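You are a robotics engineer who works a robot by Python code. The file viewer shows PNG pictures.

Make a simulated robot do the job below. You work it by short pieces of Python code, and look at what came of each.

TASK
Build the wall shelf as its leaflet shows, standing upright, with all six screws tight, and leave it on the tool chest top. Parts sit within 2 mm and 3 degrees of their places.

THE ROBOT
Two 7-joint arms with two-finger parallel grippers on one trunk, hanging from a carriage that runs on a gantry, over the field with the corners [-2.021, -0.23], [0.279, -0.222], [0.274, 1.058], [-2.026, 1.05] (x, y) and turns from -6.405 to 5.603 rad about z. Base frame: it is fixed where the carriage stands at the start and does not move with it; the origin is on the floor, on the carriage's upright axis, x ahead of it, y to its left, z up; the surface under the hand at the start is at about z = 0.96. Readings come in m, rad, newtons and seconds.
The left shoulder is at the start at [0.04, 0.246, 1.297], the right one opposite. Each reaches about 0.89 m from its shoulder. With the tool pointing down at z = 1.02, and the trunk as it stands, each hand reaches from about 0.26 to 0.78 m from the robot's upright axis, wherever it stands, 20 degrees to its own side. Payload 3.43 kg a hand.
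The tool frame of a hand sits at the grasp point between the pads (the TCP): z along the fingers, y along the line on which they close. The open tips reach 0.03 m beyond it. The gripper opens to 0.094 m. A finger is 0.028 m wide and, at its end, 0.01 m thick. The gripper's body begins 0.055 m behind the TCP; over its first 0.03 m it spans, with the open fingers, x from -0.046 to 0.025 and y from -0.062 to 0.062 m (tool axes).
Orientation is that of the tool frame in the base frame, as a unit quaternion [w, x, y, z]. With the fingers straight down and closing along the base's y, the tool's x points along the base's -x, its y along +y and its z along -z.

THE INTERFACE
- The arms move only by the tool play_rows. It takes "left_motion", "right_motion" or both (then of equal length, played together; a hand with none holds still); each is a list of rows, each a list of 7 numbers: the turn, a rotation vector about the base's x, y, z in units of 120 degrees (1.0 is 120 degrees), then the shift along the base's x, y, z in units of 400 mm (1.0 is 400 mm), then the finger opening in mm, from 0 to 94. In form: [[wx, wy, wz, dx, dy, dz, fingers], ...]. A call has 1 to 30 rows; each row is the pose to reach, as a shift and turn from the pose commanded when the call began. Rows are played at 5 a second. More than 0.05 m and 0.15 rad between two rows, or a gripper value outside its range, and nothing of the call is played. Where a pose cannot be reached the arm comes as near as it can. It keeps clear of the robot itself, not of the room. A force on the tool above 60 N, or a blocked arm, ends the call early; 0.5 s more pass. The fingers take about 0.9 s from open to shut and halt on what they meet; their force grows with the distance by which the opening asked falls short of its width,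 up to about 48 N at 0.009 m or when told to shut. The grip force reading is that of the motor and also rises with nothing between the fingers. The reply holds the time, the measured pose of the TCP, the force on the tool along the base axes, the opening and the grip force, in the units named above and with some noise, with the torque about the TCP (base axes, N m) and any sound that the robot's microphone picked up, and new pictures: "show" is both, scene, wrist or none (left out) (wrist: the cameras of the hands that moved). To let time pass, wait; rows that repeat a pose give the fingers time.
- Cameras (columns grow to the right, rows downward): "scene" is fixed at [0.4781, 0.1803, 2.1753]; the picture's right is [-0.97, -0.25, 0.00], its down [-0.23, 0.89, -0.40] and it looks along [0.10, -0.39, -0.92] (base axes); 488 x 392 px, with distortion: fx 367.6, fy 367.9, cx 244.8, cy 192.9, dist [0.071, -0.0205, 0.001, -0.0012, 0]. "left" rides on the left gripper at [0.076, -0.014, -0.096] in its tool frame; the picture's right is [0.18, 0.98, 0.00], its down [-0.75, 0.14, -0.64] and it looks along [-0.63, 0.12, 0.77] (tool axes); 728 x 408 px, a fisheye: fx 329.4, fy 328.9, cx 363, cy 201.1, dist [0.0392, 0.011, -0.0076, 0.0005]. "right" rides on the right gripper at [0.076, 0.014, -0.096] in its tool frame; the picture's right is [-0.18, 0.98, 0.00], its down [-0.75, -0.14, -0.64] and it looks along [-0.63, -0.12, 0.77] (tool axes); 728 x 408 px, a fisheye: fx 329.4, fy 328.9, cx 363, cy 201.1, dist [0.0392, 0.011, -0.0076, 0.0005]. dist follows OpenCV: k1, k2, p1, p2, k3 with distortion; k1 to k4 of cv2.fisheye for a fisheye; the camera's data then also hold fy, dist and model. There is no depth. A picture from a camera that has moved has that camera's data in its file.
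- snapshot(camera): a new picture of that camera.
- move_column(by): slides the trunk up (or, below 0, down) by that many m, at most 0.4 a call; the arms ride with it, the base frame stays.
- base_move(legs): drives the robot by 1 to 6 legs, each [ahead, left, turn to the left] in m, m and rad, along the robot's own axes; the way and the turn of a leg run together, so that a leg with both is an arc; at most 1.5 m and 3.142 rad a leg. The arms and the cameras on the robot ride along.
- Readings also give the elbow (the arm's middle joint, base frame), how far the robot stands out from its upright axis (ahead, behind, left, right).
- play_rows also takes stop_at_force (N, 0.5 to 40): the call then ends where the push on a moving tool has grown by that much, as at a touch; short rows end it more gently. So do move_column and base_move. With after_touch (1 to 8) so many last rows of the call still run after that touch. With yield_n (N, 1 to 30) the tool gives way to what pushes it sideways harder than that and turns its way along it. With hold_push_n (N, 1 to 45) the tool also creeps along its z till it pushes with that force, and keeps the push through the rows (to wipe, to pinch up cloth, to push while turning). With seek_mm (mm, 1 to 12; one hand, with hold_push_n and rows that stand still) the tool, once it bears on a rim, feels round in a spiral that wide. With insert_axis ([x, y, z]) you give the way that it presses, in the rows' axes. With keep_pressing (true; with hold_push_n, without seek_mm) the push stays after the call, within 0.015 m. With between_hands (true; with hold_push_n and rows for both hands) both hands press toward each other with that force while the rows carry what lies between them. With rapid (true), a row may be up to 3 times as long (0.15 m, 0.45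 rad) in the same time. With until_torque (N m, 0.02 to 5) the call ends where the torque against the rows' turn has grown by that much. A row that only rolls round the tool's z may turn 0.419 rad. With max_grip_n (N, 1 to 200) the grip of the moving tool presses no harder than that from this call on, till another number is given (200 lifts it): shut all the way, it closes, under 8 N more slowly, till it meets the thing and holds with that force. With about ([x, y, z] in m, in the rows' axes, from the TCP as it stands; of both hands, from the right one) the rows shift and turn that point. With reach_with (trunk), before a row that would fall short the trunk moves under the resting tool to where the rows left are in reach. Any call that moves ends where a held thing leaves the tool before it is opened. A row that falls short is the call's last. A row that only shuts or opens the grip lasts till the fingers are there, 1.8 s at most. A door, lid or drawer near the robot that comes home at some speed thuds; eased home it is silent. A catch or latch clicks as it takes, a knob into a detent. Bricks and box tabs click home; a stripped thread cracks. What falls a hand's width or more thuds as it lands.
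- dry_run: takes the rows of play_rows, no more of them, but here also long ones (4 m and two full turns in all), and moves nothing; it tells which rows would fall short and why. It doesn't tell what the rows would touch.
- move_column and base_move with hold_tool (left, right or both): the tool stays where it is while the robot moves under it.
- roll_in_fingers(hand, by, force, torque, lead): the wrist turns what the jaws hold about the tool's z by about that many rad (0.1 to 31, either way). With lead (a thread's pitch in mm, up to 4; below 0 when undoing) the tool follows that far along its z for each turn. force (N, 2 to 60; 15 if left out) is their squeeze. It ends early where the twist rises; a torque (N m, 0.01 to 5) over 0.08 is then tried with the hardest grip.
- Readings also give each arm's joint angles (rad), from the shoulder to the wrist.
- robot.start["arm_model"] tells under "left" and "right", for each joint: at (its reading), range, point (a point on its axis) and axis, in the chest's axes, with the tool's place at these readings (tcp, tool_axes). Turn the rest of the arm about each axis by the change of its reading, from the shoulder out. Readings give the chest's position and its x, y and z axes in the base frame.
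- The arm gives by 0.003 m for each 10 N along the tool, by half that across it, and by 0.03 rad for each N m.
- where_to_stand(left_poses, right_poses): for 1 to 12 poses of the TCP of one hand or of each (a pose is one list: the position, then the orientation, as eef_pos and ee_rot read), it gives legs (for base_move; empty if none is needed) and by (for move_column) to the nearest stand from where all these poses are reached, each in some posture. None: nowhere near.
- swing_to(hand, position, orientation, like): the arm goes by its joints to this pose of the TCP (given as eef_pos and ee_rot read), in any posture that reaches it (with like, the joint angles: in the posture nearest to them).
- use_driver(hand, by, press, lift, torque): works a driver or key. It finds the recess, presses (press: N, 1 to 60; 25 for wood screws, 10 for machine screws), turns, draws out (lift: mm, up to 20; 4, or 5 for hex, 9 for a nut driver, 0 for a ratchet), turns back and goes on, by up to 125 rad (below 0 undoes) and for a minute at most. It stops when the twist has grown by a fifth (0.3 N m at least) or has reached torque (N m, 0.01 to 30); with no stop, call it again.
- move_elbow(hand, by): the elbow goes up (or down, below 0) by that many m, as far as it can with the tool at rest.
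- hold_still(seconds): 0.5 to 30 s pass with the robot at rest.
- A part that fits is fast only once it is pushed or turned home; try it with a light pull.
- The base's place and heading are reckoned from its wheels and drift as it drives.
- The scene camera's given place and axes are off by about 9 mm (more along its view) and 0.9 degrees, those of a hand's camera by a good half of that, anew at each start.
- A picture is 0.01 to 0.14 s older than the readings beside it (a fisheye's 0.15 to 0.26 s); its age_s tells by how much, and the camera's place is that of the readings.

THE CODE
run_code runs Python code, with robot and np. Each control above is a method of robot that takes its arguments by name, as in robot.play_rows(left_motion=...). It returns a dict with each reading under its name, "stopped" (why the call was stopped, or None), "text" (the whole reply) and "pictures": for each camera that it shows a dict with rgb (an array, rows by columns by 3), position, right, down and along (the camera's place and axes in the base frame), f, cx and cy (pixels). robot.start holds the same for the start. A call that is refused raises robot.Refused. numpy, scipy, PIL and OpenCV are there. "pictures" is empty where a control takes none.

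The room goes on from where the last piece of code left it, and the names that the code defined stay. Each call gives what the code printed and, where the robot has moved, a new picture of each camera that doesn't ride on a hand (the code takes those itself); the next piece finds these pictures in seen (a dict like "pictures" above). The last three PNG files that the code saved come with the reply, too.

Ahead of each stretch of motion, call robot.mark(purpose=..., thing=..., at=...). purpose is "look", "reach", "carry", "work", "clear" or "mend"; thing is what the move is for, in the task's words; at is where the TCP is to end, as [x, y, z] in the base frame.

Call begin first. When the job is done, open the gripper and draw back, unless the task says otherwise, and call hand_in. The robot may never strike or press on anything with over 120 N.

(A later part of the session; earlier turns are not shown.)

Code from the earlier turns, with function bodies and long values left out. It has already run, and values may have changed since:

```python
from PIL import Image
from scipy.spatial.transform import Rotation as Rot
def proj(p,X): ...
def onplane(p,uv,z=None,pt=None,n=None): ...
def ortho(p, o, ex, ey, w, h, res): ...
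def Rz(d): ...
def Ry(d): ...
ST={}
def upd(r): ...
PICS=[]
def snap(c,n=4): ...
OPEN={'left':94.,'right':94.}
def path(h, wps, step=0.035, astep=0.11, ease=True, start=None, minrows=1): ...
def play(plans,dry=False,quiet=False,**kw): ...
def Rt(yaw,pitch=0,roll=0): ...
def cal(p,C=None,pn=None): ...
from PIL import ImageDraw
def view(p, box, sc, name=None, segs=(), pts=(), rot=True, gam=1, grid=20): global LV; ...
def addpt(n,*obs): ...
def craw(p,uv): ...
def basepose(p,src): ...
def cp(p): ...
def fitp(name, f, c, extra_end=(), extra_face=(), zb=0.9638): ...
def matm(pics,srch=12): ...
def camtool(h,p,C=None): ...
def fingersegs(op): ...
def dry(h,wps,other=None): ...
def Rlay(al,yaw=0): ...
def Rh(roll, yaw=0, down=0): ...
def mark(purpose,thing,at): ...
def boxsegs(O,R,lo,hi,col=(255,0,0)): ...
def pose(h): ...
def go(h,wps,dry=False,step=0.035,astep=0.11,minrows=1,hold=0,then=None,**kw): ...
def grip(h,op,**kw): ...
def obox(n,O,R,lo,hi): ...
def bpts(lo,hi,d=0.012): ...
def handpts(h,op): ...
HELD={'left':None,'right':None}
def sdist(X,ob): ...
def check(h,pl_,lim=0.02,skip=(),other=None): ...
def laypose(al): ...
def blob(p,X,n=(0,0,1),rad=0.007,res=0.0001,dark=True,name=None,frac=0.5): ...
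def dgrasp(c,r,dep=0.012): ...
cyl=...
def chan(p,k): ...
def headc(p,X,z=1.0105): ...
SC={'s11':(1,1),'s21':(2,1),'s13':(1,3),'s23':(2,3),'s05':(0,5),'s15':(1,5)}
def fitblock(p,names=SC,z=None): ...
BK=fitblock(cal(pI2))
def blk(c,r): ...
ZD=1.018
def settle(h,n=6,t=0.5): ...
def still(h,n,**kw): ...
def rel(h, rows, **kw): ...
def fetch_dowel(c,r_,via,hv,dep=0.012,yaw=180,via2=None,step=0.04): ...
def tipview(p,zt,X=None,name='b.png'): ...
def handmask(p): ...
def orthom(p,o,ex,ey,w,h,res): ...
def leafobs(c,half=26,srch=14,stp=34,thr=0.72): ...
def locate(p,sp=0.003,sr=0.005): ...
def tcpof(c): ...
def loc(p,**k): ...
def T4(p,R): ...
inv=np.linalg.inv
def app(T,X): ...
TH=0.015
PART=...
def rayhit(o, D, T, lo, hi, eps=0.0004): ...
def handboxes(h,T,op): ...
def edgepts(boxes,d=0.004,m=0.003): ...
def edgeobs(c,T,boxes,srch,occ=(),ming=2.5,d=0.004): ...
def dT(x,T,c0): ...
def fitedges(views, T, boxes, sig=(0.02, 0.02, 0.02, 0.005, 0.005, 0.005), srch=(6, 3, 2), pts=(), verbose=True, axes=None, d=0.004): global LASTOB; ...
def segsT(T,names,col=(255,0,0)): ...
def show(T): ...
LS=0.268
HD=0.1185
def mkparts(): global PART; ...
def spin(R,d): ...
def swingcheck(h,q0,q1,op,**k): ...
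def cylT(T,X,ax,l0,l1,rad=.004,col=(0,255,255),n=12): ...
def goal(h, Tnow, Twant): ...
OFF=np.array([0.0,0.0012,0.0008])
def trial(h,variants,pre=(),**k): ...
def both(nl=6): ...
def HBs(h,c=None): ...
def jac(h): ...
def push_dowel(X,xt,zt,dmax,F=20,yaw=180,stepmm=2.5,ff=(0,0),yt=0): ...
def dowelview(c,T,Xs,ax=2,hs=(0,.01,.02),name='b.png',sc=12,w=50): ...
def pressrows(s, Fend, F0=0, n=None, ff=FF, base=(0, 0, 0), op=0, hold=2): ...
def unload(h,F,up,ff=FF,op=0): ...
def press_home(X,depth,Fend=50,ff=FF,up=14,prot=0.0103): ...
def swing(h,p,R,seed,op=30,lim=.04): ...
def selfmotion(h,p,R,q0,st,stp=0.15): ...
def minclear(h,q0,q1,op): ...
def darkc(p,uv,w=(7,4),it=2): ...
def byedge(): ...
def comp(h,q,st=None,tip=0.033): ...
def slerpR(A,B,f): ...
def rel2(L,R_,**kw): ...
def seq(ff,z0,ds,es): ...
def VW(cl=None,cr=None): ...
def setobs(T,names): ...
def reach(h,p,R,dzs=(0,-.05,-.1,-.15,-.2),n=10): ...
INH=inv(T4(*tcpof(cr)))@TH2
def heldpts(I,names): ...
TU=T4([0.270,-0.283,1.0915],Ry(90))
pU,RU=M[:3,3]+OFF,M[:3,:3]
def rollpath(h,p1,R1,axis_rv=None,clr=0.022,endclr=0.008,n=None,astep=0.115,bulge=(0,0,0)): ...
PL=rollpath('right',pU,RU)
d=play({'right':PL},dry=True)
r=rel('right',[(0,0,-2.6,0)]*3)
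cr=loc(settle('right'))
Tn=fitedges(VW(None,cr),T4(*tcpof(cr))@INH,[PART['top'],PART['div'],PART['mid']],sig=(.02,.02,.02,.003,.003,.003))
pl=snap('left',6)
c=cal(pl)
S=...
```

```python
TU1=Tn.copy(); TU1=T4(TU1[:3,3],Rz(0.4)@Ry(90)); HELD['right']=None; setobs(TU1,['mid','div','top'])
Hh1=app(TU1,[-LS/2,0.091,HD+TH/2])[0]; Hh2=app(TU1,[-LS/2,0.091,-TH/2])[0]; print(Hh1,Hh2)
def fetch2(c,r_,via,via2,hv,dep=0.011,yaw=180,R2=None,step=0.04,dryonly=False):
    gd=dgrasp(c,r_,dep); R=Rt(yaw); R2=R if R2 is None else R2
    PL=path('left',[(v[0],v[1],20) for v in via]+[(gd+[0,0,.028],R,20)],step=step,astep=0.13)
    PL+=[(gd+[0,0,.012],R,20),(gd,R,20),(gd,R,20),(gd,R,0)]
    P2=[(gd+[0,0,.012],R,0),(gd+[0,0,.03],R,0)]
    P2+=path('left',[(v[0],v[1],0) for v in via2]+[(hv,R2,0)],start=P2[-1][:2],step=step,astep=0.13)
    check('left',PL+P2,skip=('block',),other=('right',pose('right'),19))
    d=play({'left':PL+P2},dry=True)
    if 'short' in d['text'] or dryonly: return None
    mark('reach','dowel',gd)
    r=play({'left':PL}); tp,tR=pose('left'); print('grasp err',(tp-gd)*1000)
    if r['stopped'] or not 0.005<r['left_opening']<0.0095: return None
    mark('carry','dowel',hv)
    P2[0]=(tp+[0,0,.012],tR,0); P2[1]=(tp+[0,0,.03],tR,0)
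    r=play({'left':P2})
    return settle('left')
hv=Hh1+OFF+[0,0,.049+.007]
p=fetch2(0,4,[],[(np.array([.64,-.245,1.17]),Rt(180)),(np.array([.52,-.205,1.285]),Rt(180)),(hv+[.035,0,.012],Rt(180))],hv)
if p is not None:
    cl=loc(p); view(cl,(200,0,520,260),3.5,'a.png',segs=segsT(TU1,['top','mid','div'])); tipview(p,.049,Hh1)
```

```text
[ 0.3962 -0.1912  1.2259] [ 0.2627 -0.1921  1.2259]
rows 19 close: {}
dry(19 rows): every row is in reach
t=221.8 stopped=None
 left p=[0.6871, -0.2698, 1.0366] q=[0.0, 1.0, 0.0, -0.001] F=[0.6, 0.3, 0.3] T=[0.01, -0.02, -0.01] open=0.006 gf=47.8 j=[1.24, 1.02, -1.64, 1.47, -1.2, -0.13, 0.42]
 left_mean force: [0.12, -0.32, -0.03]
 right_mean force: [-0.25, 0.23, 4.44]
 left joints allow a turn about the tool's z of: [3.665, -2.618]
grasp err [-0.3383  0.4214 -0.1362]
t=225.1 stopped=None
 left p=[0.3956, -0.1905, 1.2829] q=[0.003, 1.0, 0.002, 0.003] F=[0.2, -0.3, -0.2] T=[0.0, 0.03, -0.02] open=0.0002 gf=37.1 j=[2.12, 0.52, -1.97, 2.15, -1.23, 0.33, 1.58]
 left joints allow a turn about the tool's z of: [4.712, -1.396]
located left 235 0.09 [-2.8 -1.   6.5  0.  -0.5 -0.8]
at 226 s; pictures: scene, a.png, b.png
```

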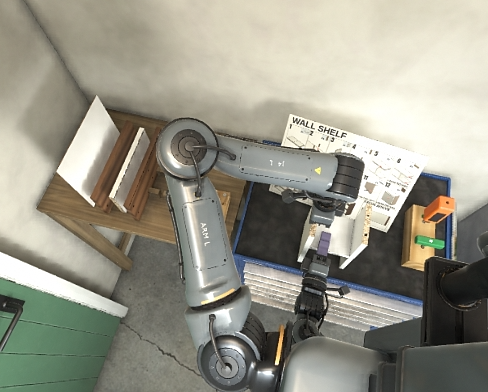

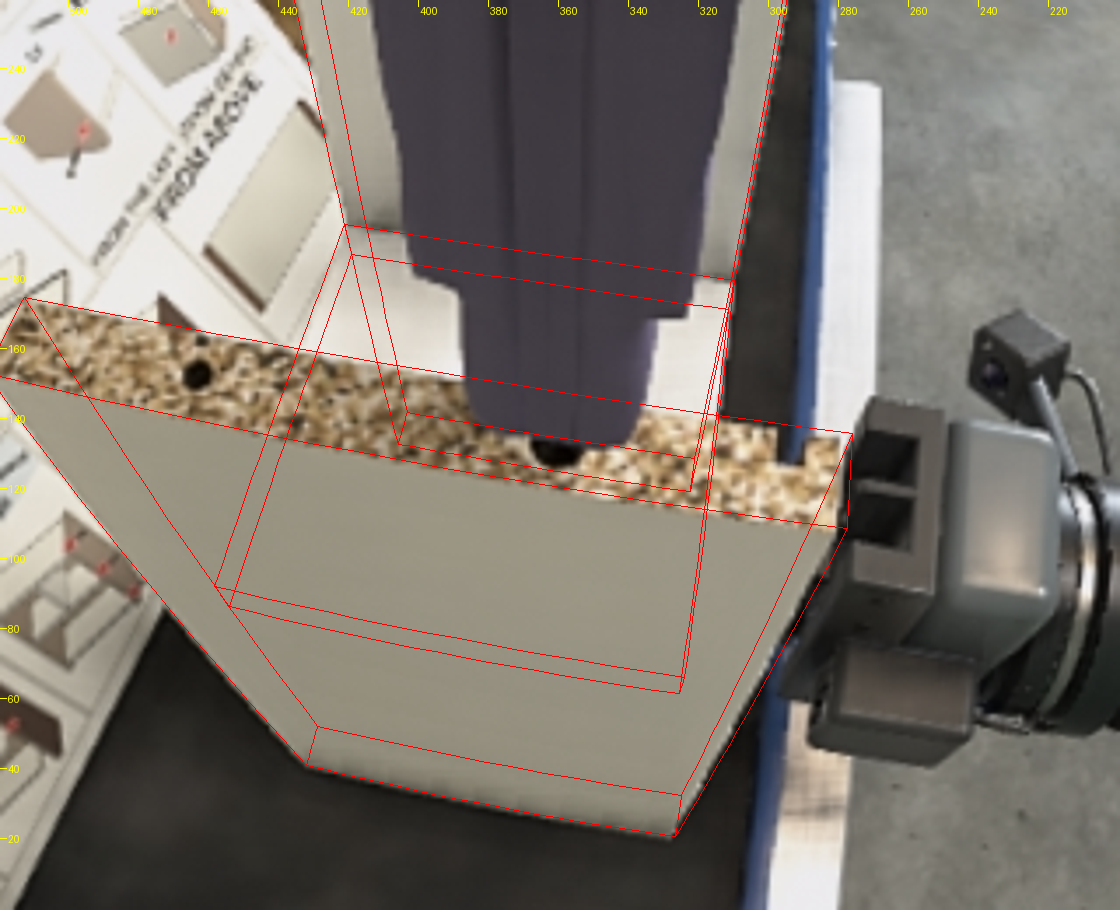

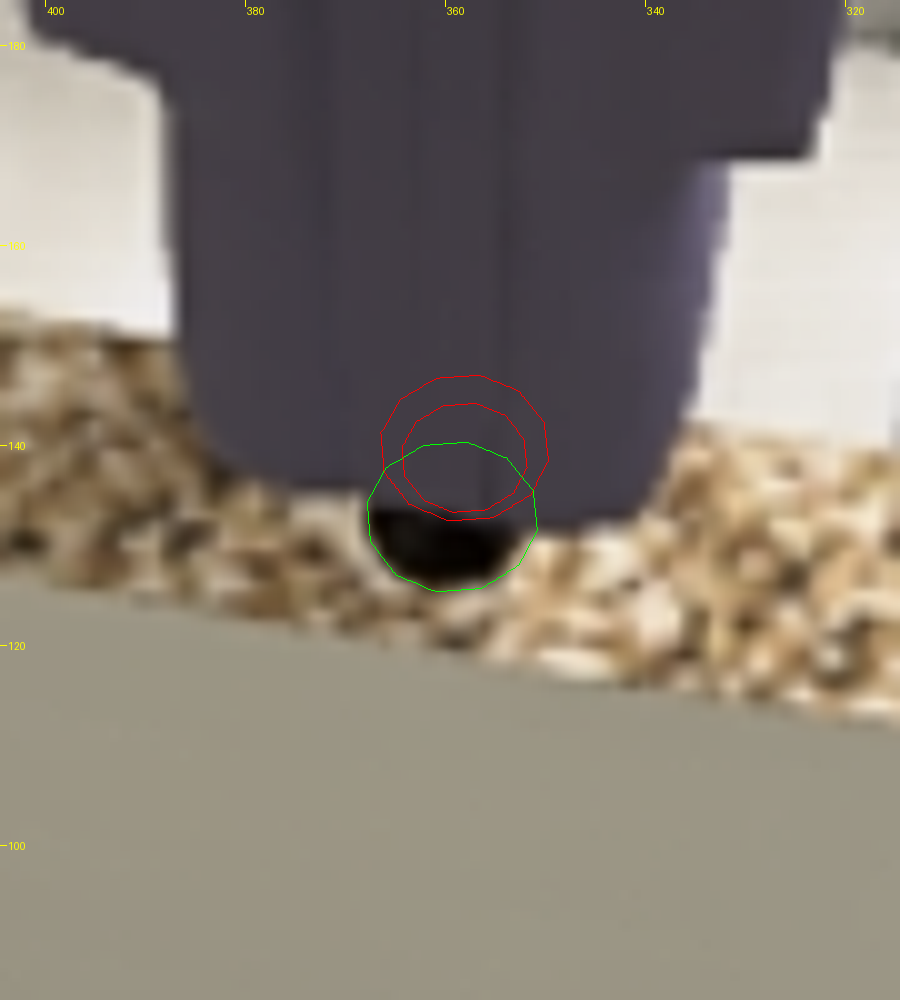

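```python
print(r['text'] if 'text' in r else '')
ps=snap('scene',10); cs_=cal(ps)
view(cs_,(170,150,290,270),9,'a.png',rot=False,pts=[blk(0,4)+[0,0,1.003]])
view(cs_,(100,80,488,392),3,'b.png',rot=False)
old=[p for p in PICS if p['cam']=='scene']; print([p['id'] for p in old])
view(cal(old[-2]),(170,150,290,270),9,'c.png',rot=False)
```

```text
time_s: 219.6
left_eef_pos: [0.6863, -0.2717, 1.097]
left_ee_rot: [0.0, 1.0, 0.0, 0.0]
left_force: [0.5, -0.6, -0.1]
left_mean force: [0.16, 0.08, -0.2]
left_ft_torque: [0.02, 0.02, 0.01]
left_opening: 0.0201
left_grasp_force: 0.0
left_joint angles: [1.349, 1.073, -1.613, 1.569, -1.332, -0.105, 0.478]
left_elbow: [0.8004, -0.02, 1.4325]
right_eef_pos: [0.3479, -0.1868, 1.0942]
right_ee_rot: [-0.019, 0.017, 0.707, -0.707]
right_force: [-0.9, 0.0, 4.6]
right_mean force: [-0.41, 0.44, 2.51]
right_ft_torque: [0.69, 0.18, 0.04]
right_opening: 0.0191
right_grasp_force: 48.0
right_joint angles: [-0.117, -0.143, -1.161, 1.454, 1.22, 0.166, -1.6]
right_elbow: [0.0987, 0.1847, 1.1478]
right joints allow a turn about the tool's z of: [0.0, -1.396]
trunk travel left (down, up): [-0.631, 0.15]
robot x, y, heading: [0.2696, 0.1988, -1.561]
stands out: [0.533, 0.094, 0.598, 0.311]
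chest position: [0.2691, 0.1995, 1.4758]
chest axes: [[0.0081, -1.0, 0.0], [1.0, 0.0081, 0.0], [0.0, 0.0, 1.0]]
[7, 16, 50, 54, 67]
at 226 s; pictures: a.png, b.png, c.png
```

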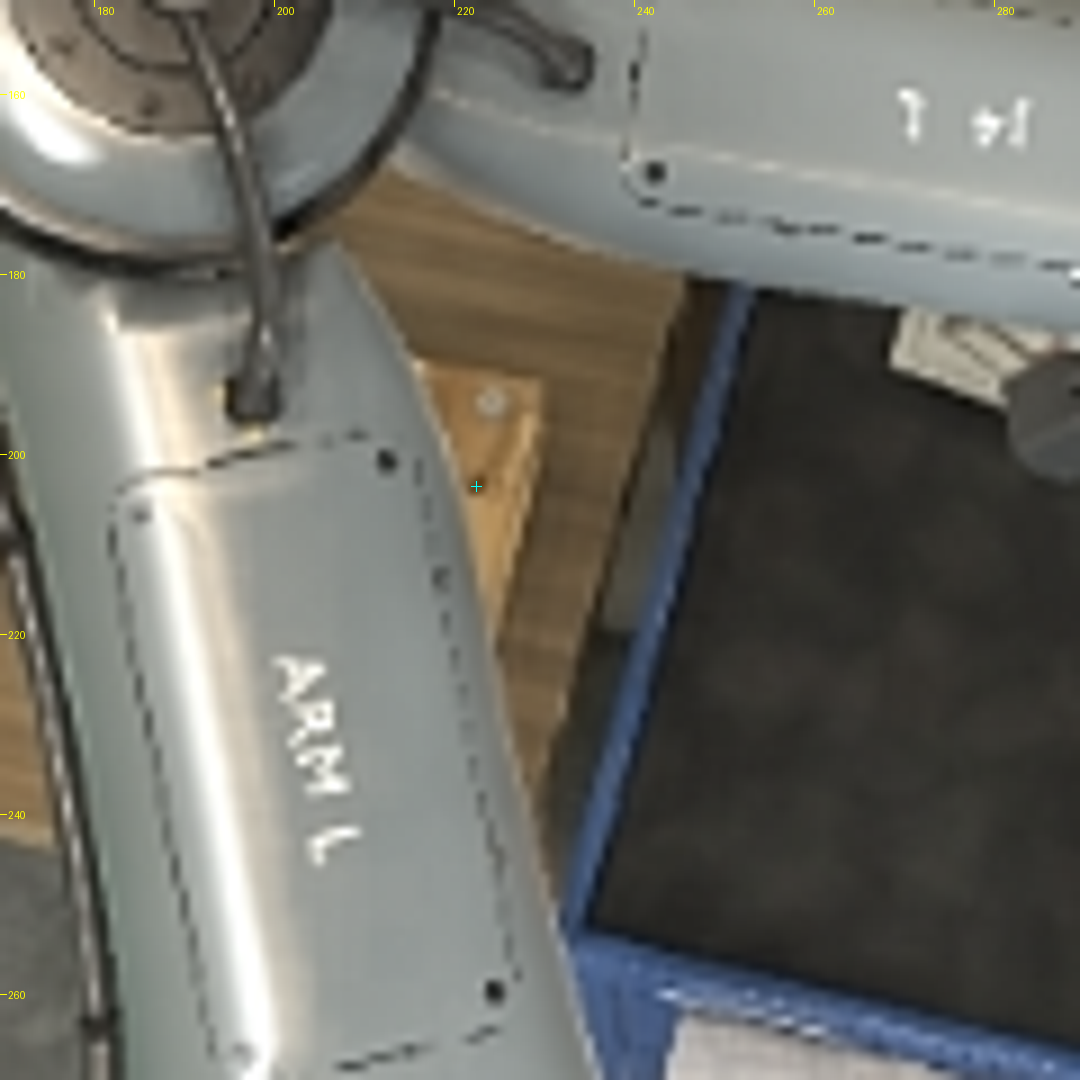

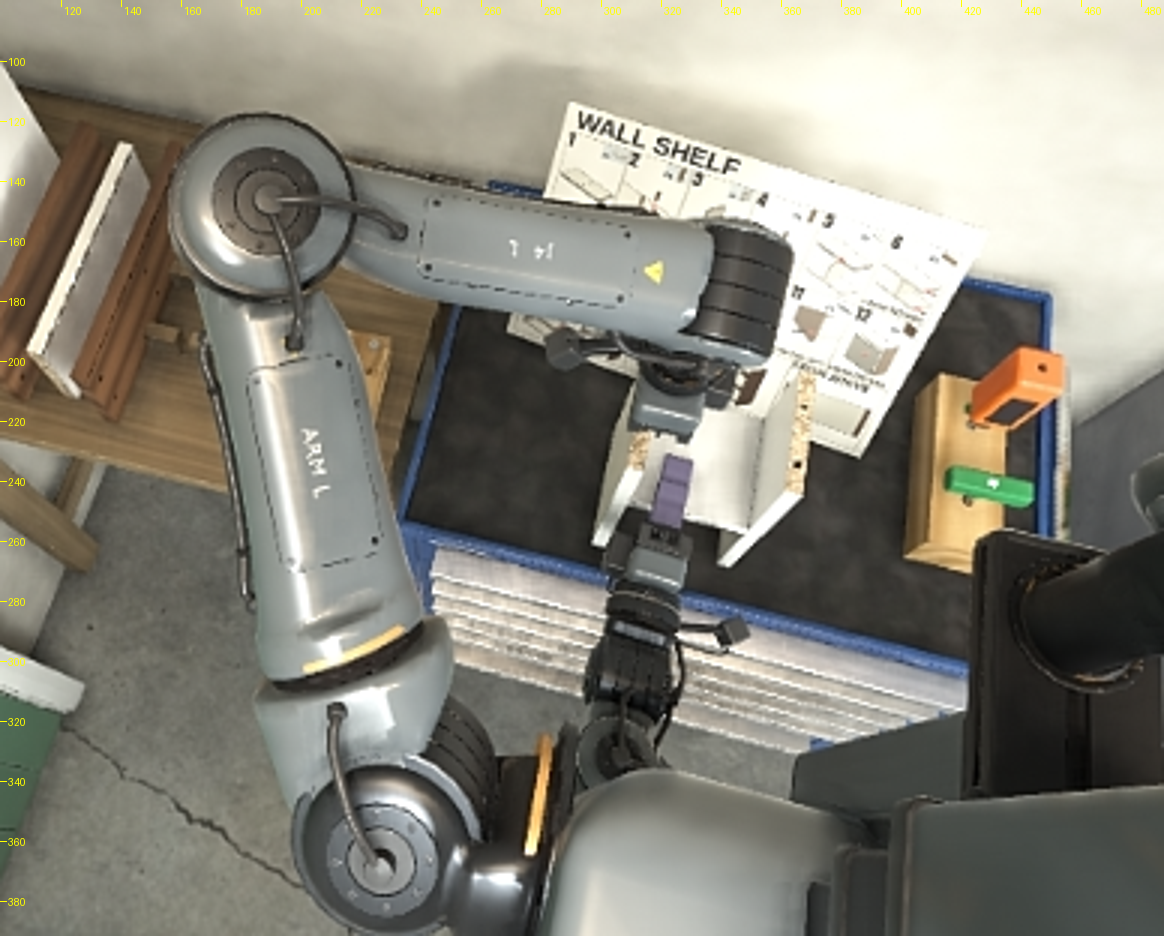

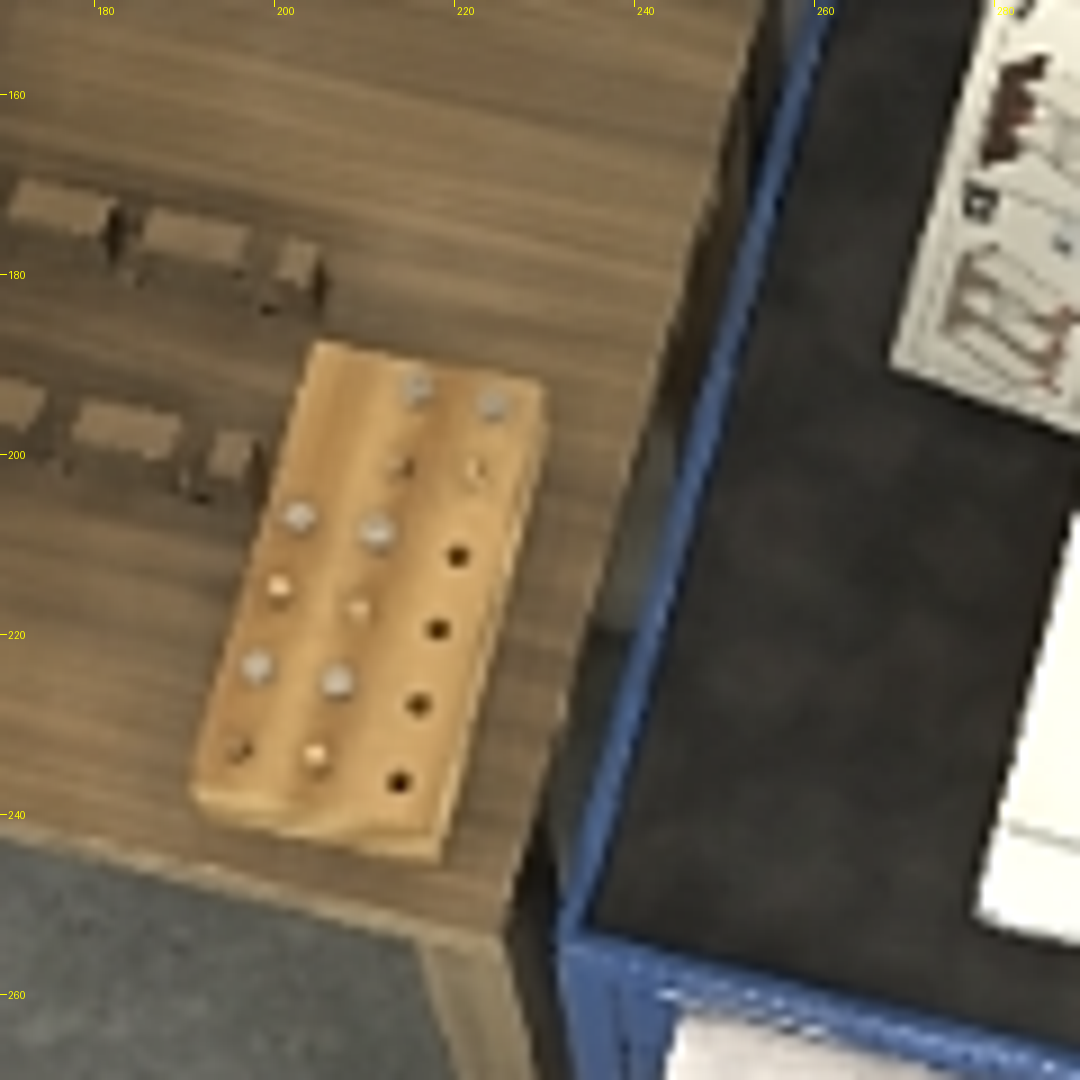

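```python
ps=snap('scene',30); cs_=cal(ps)
a=view(cs_,(208,183,240,215),24,None,rot=False,grid=5); b=view(cal(old[-2]),(208,183,240,215),24,None,rot=False,grid=5)
im=Image.new('RGB',(a.size[0]*2,a.size[1])); im.paste(a,(0,0)); im.paste(b,(a.size[0],0)); im.save('a.png')
print(proj(cs_,[blk(0,4)+[0,0,1.003],blk(0,5)+[0,0,1.011]]))
pr=snap('right',6); Image.fromarray(pr['rgb']).rotate(180).resize((1456,816),Image.BICUBIC).save('b.png')
Image.fromarray(p['rgb']).rotate(180).resize((1456,816),Image.BICUBIC).save('c.png')
```

```text
[[222.4523 203.548 ]
 [224.3162 194.6627]]
at 226 s; pictures: a.png, b.png, c.png
```

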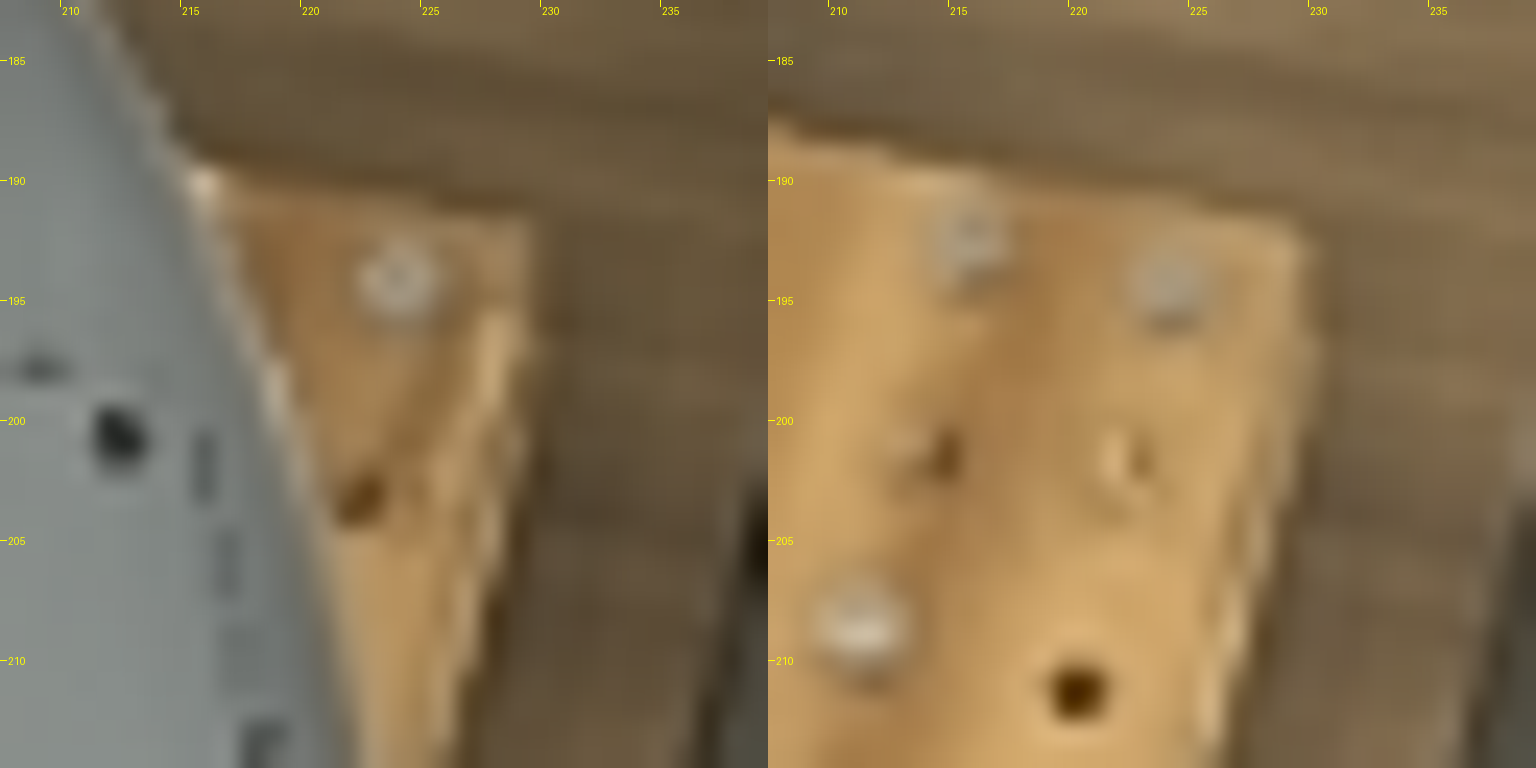

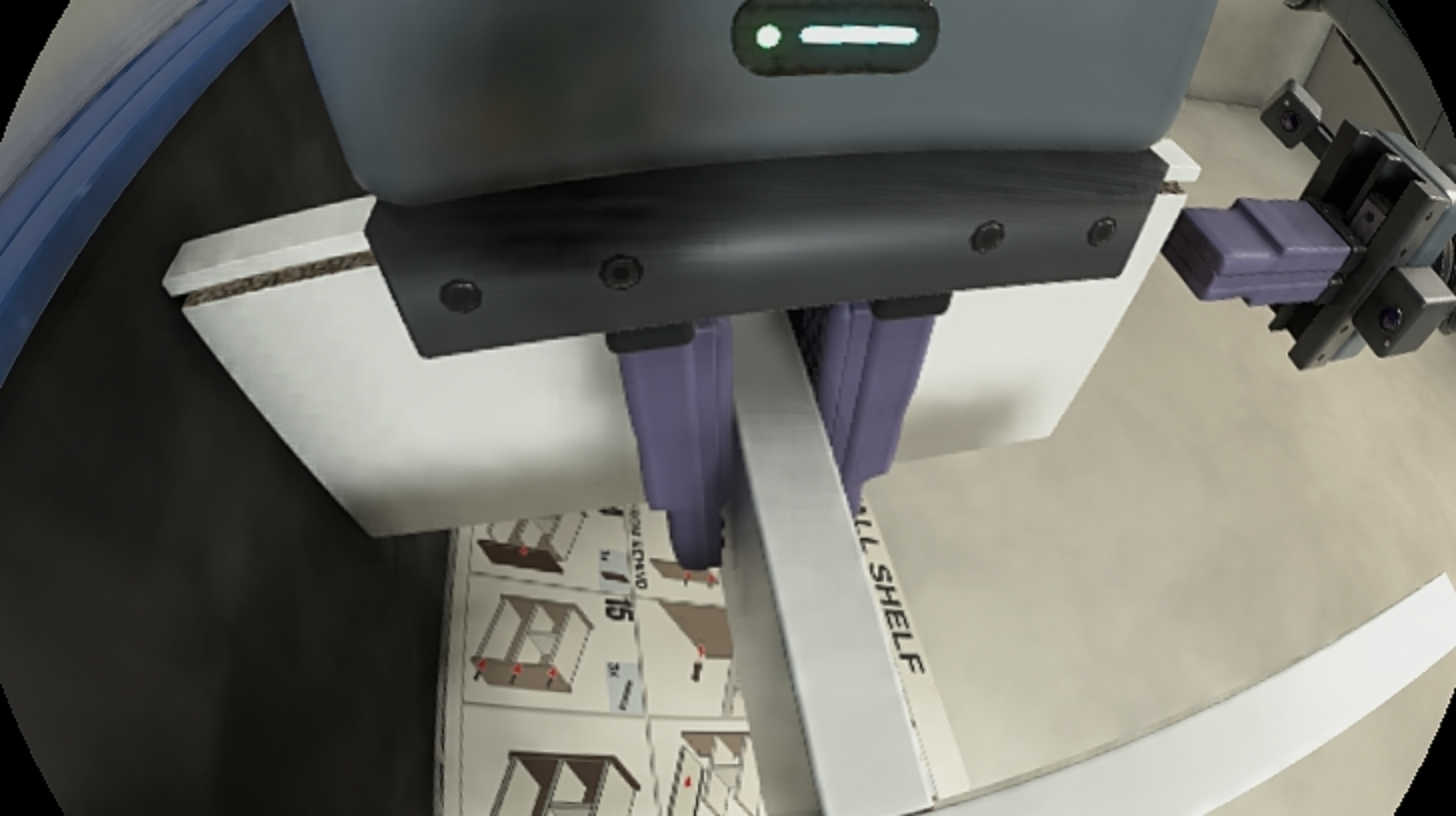

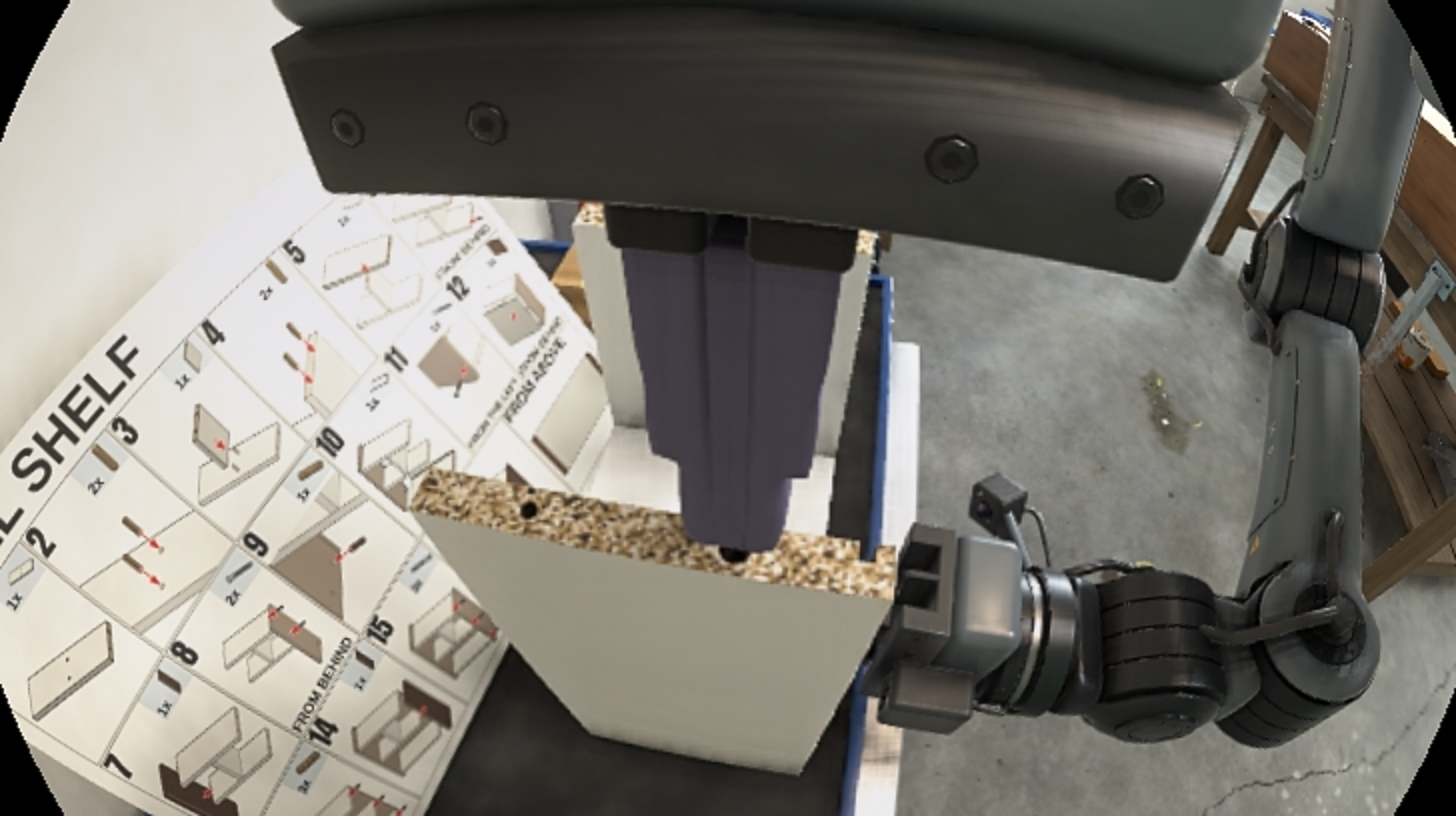

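```python
pTop=p; clTop=cl
Xd=onplane(cs_,np.array([[225.3,203.],[228.,196.]]),z=1.007); print(Xd)
hv2=np.array([0.678,-0.285,1.095])
mark('mend','dowel',hv2)
W=[(hv+[.035,0,.012],Rt(180),10),(np.array([.52,-.215,1.28]),Rt(180),30),(np.array([.64,-.265,1.17]),Rt(180),30),(hv2,Rt(180),30)]
r=go('left',W,step=.04)
p=settle('left',8); c=cal(p)
view(c,(250,20,470,190),5,'a.png',segs=sum([cyl(blk(cc,rr),1.003,1.003)[:12] for cc in range(2) for rr in range(2,6)],[]))
```

```text
[[ 0.6788 -0.2743  1.007 ]
 [ 0.6769 -0.3014  1.007 ]]
t=228.2 stopped=None
 left p=[0.6768, -0.2852, 1.0937] q=[-0.001, 1.0, 0.001, -0.001] F=[0.3, -0.2, 0.9] T=[-0.03, -0.03, -0.02] open=0.0309 gf=0.1 j=[1.72, 0.96, -2.18, 1.58, -1.09, 0.09, 0.6]
 left joints allow a turn about the tool's z of: [3.665, -2.443]
at 229 s; pictures: scene, a.png
```

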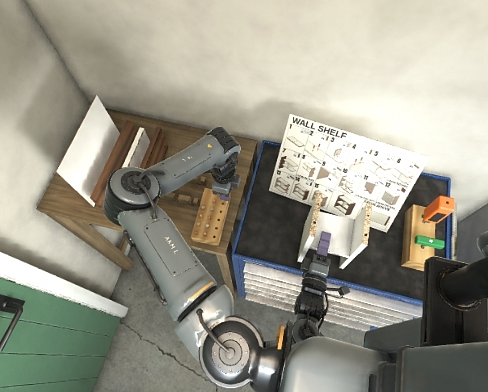

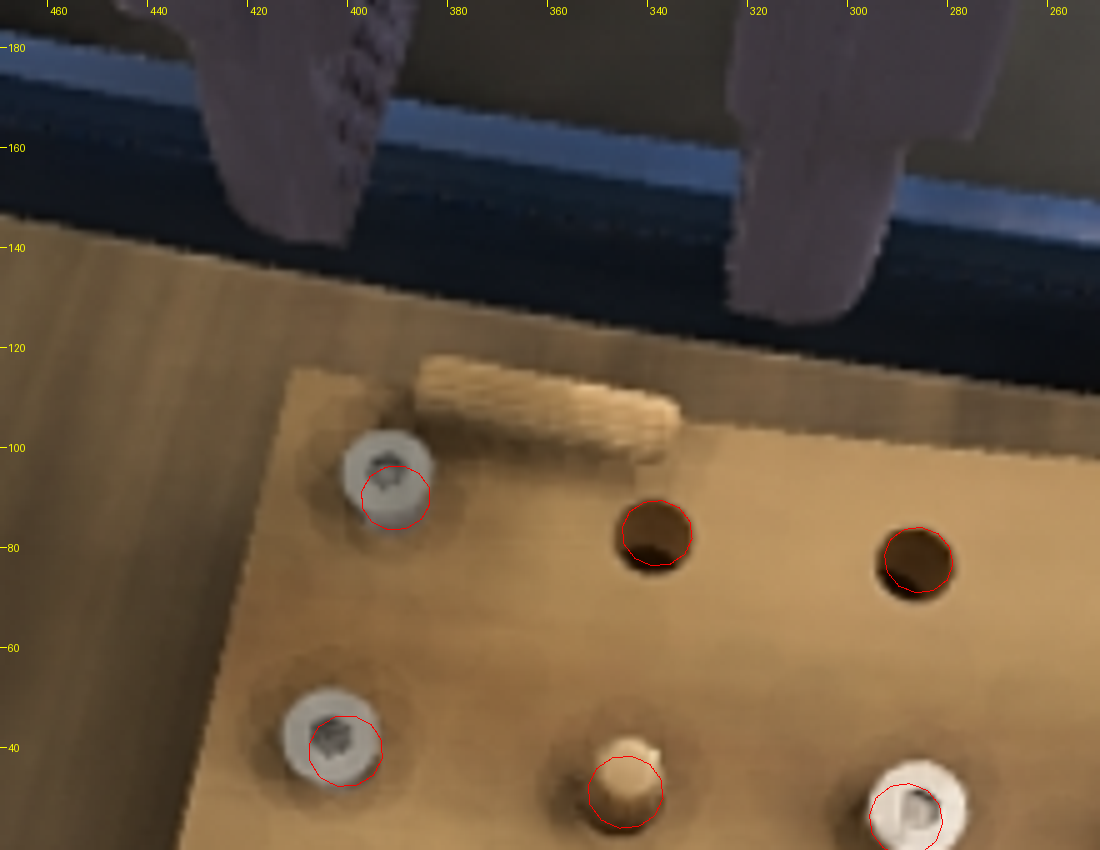

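```python
_path=path
def path(h,wps,step=0.035,astep=0.11,ease=True,start=None,minrows=1):
    if start is not None and len(start)==3:
        o=OPEN[h]; OPEN[h]=start[2]
        try: return _path(h,wps,step,astep,ease,start[:2],minrows)
        finally: OPEN[h]=o
    assert start is None, 'give start with opening'
    return _path(h,wps,step,astep,ease,None,minrows)
def trial(h,variants,pre=(),**k):
    for n,w in variants.items():
        PL=list(pre)+path(h,w,start=(pre[-1] if len(pre) else None),**k); print(n,end=' '); d=play({h:PL},dry=True)
        if 'short' not in d['text']: check(h,PL); return PL
def fetch2(c,r_,via,via2,hv,dep=0.011,yaw=180,R2=None,step=0.04,dryonly=False,gd=None,rng_=(0.005,0.0095),thing='dowel',lift=(.012,.03),other=True):
    gd=dgrasp(c,r_,dep) if gd is None else gd; R=Rt(yaw); R2=R if R2 is None else R2
    PL=path('left',[(v[0],v[1],v[2] if len(v)>2 else 20) for v in via]+[(gd+[0,0,.028],R,20)],step=step,astep=0.13)
    PL+=[(gd+[0,0,.012],R,20),(gd,R,20),(gd,R,20),(gd,R,0)]
    P2=[(gd+[0,0,l],R,0) for l in lift]
    P2+=path('left',[(v[0],v[1],0) for v in via2]+[(hv,R2,0)],start=P2[-1],step=step,astep=0.13)
    assert max(a[2] for a in P2)==0
    check('left',PL+P2,skip=('block',),other=('right',pose('right'),19))
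    d=play({'left':PL+P2},dry=True)
    if 'short' in d['text'] or dryonly: return None
    mark('reach',thing,gd)
    r=play({'left':PL}); tp,tR=pose('left'); print('grasp err',(tp-gd)*1000)
    if r['stopped'] or not rng_[0]<r['left_opening']<rng_[1]: return None
    mark('carry',thing,hv)
    for i,l in enumerate(lift): P2[i]=(tp+[0,0,l],tR,0)
    r=play({'left':P2})
    return settle('left')
pDw=p; cDw=c
res=0.0001; o_=np.array([0.660,-0.260,1.007])
im=Image.fromarray(ortho(c,o_,np.array([0,-1.,0]),np.array([1.,0,0]),0.06,0.04,res/2)); d=ImageDraw.Draw(im)
for k in range(0,60,5): d.line([k*20,0,k*20,10],fill=(255,255,0)); d.text((k*20+2,10),'%.3f'%(-.26-k/1000),fill=(255,255,0))
for k in range(0,40,5): d.line([0,k*20,10,k*20],fill=(255,255,0)); d.text((12,k*20),'%.3f'%(.66+k/1000),fill=(255,255,0))
im.save('a.png')
for rr in (2,3,4): 
    X=blk(0,rr)+[0,0,1.003]; print(rr,X,blob(c,X,0.008))
```

```text
Traceback (most recent call last):
  File "code119", line 37, in <module>
    X=blk(0,rr)+[0,0,1.003]; print(rr,X,blob(c,X,0.008))
                                        ~~~~^^^^^^^^^^^
  File "code38", line 3, in blob
    n=np.array(n,float); ex=np.cross([0,1.,0],n) if abs(n[1])<.9 else np.cross([0,0,1.],n); ex/=np.linalg.norm(ex); ey=np.cross(ex,n)
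                                                        ~^^^
IndexError: too many indices for array: array is 0-dimensional, but 1 were indexed
at 229 s; pictures: a.png
```

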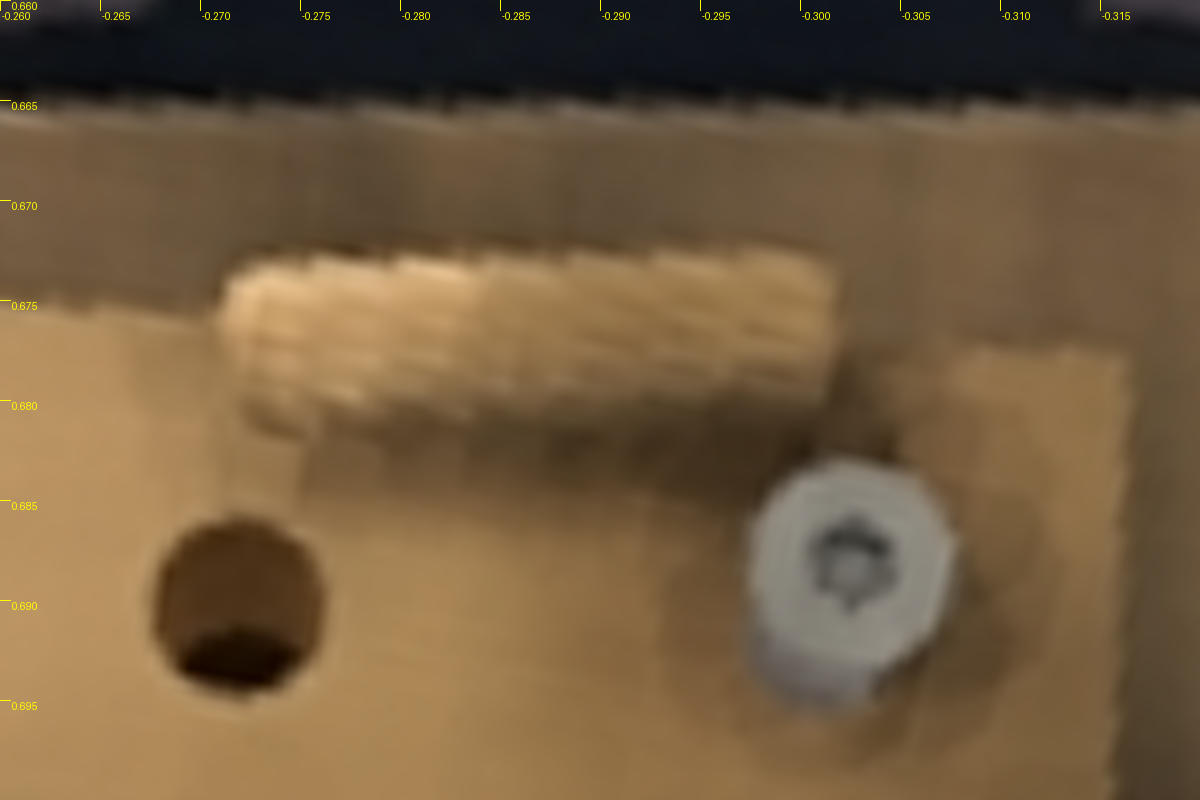

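```python
Rp_=Rt(87.7); gp=np.array([0.679,-0.277,1.0365])
pre=path('left',[(gp+[0,0,.035],Rt(100),18),(gp+[0,0,.014],Rp_,18)],astep=.15)
hvL=Hh1+OFF+[.029,0,.0245+.010]; RLv=Rt(180,90)
W=[(gp,Rp_,18),(gp+[0,0,.03],Rp_,0),(np.array([.64,-.25,1.16]),Rt(115,15),0),(np.array([.54,-.21,1.26]),Rt(160,55),0),(hvL+[.02,0,.012],Rt(180,85),0),(hvL,RLv,0),(hvL-[0,0,.03],RLv,0)]
PL=trial('left',{'a':W},pre=pre)
if PL is not None:
    mark('mend','dowel',gp)
    r=play({'left':pre}); p=settle('left',8); c=cal(p); tp,tR=pose('left'); print(tp)
    A_=np.array([.6774,-.2715,1.007]); B_=np.array([.6762,-.3015,1.007])
    view(c,(300,40,430,190),7,'a.png',segs=[(A_+[s_*.004,0,0],B_+[s_*.004,0,0]) for s_ in(-1,1)]+[(tp+tR@np.array([x_,s_*.009,.033]),tp+tR@np.array([x_,s_*.009,.047]),(0,255,0)) for s_ in(-1,1) for x_ in (.01,)])
```

```text
a dry(36 rows): every row is in reach
rows 36 close: {('tip', 'block'): (-0.0073, 12), ('tip', 'top'): (-0.0066, 35)}
t=231.6 stopped=None
 left p=[0.6784, -0.2765, 1.0515] q=[0.001, -0.693, 0.721, 0.0] F=[-0.9, 0.9, -0.1] T=[0.01, 0.01, 0.01] open=0.0175 gf=0.0 j=[1.62, 0.94, -2.19, 1.54, -1.0, 0.04, -1.02]
 left joints allow a turn about the tool's z of: [2.094, -4.189]
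[ 0.6785 -0.2773  1.0524]
at 232 s; pictures: scene, a.png
```

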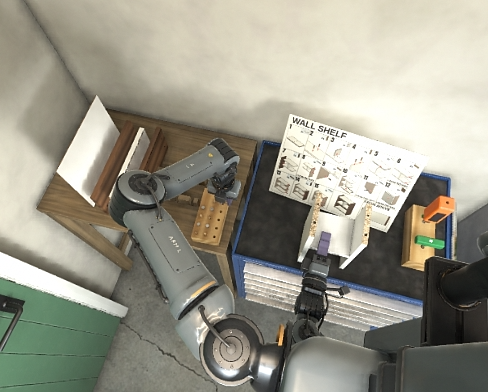

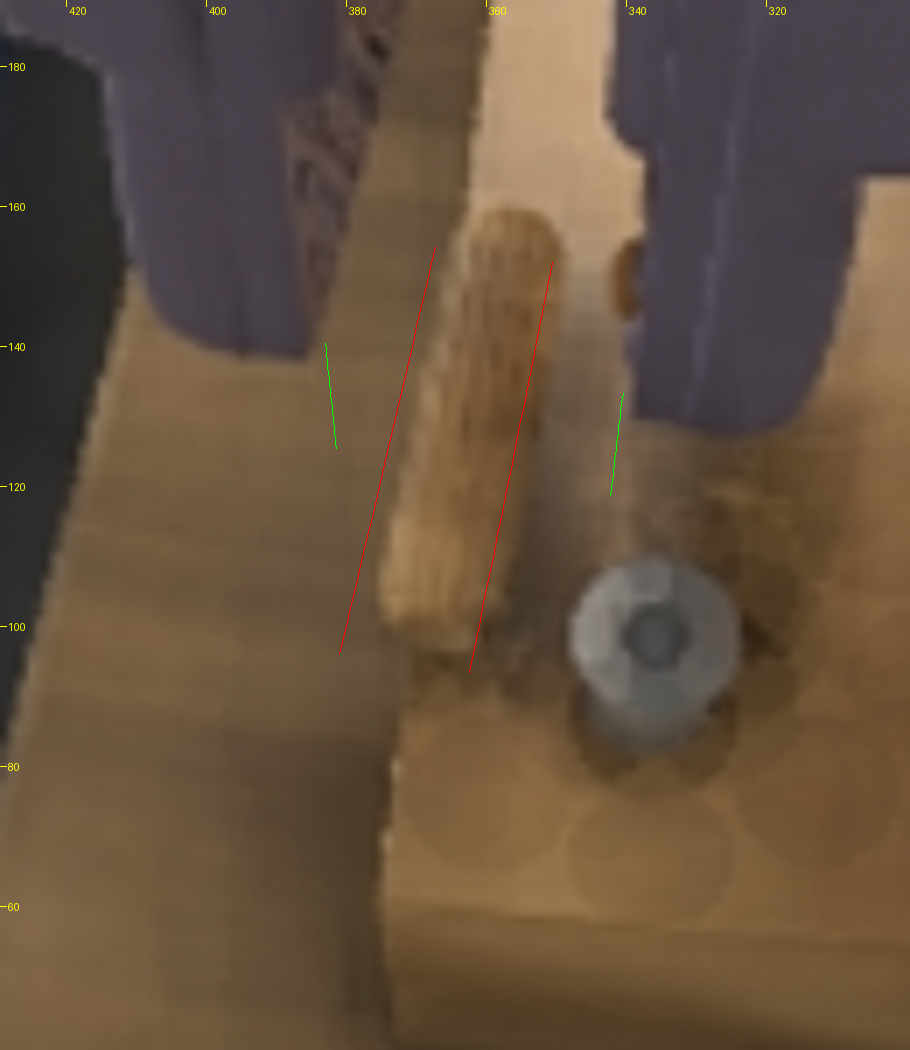

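```python
r=rel('left',[(0.8,0,-4,18),(1.0,0,-8,18),(1.0,0,-11,18),(1.0,0,-13,18),(1.0,0,-15,18),(1.0,0,-17,18),(1.0,0,-19,18)],stop_at_force=2.5)
p=settle('left',8); c=cal(p); tp,tR=pose('left'); print(tp,ST['left_mean force'])
view(c,(300,60,430,210),7,'a.png')
```

```text
t=234.1 stopped=stopped in row 7 (left hand): the force on the tool changed by as much as was asked; the commanded pose now lies on the row's line, as far along as the tool got
 left p=[0.6789, -0.2781, 1.0349] q=[0.001, -0.694, 0.72, 0.0] F=[-1.0, -0.1, 0.1] T=[-0.01, -0.02, 0.02] open=0.0175 gf=0.1 j=[1.59, 0.93, -2.19, 1.51, -0.97, 0.04, -1.02]
 left joints allow a turn about the tool's z of: [2.094, -4.189]
 stopped in row 7 (left hand): the force on the tool changed by as much as was asked; the commanded pose now lies on the row's line, as far along as the tool got
[ 0.6787 -0.2774  1.0361] [0.1, 0.28, -0.13]
at 235 s; pictures: scene, a.png
```

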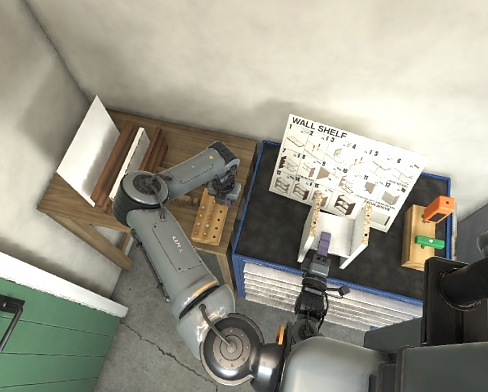

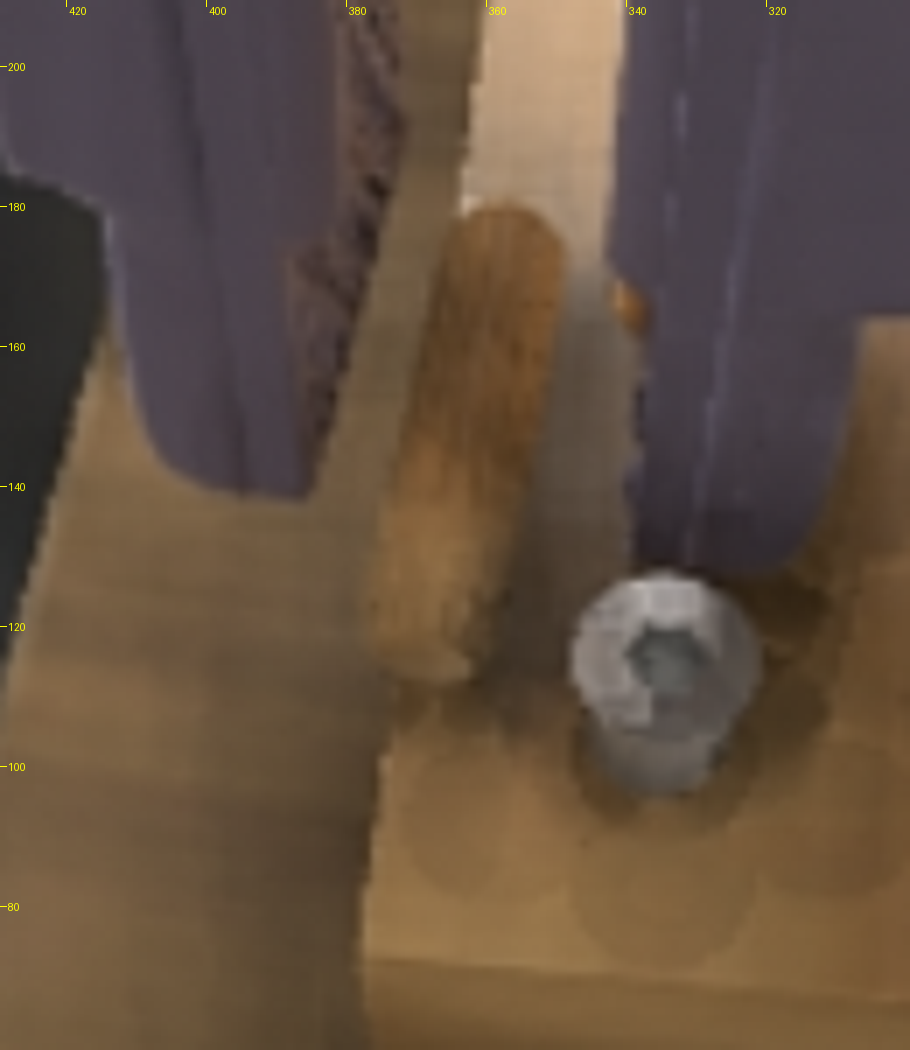

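```python
r=grip('left',0)
if 0.005<r['left_opening']<0.0095:
    r=rel('left',[(1,0,4,0),(3,1,9,0)])
p=settle('left',8); c=cal(p); tp,tR=pose('left'); print(tp,ST['left_mean force'],ST['left_opening'])
Tt_=T4(tp,tR)
view(c,(300,60,430,210),7,'a.png',segs=cylT(Tt_,[0,0,.029],0,-.0055,.0245))
```

```text
t=235.5 stopped=None
 left p=[0.6788, -0.2778, 1.035] q=[0.001, -0.694, 0.72, 0.0] F=[0.4, 0.5, 0.1] T=[-0.01, 0.01, 0.0] open=0.0062 gf=47.9 j=[1.59, 0.93, -2.19, 1.51, -0.97, 0.04, -1.02]
 left_mean force: [0.03, 0.12, 0.37]
 right_mean force: [-0.04, -0.19, -4.29]
 left joints allow a turn about the tool's z of: [2.094, -4.189]
t=236.3 stopped=None
 left p=[0.6816, -0.2748, 1.0438] q=[0.001, -0.694, 0.72, 0.0] F=[-0.7, 0.1, 0.8] T=[0.0, 0.01, 0.02] open=0.0062 gf=48.2 j=[1.61, 0.95, -2.18, 1.53, -0.99, 0.04, -1.03]
 left joints allow a turn about the tool's z of: [2.094, -4.189]
[ 0.683  -0.2756  1.0455] [0.35, -0.02, 0.03] 0.0062
at 237 s; pictures: scene, a.png
```

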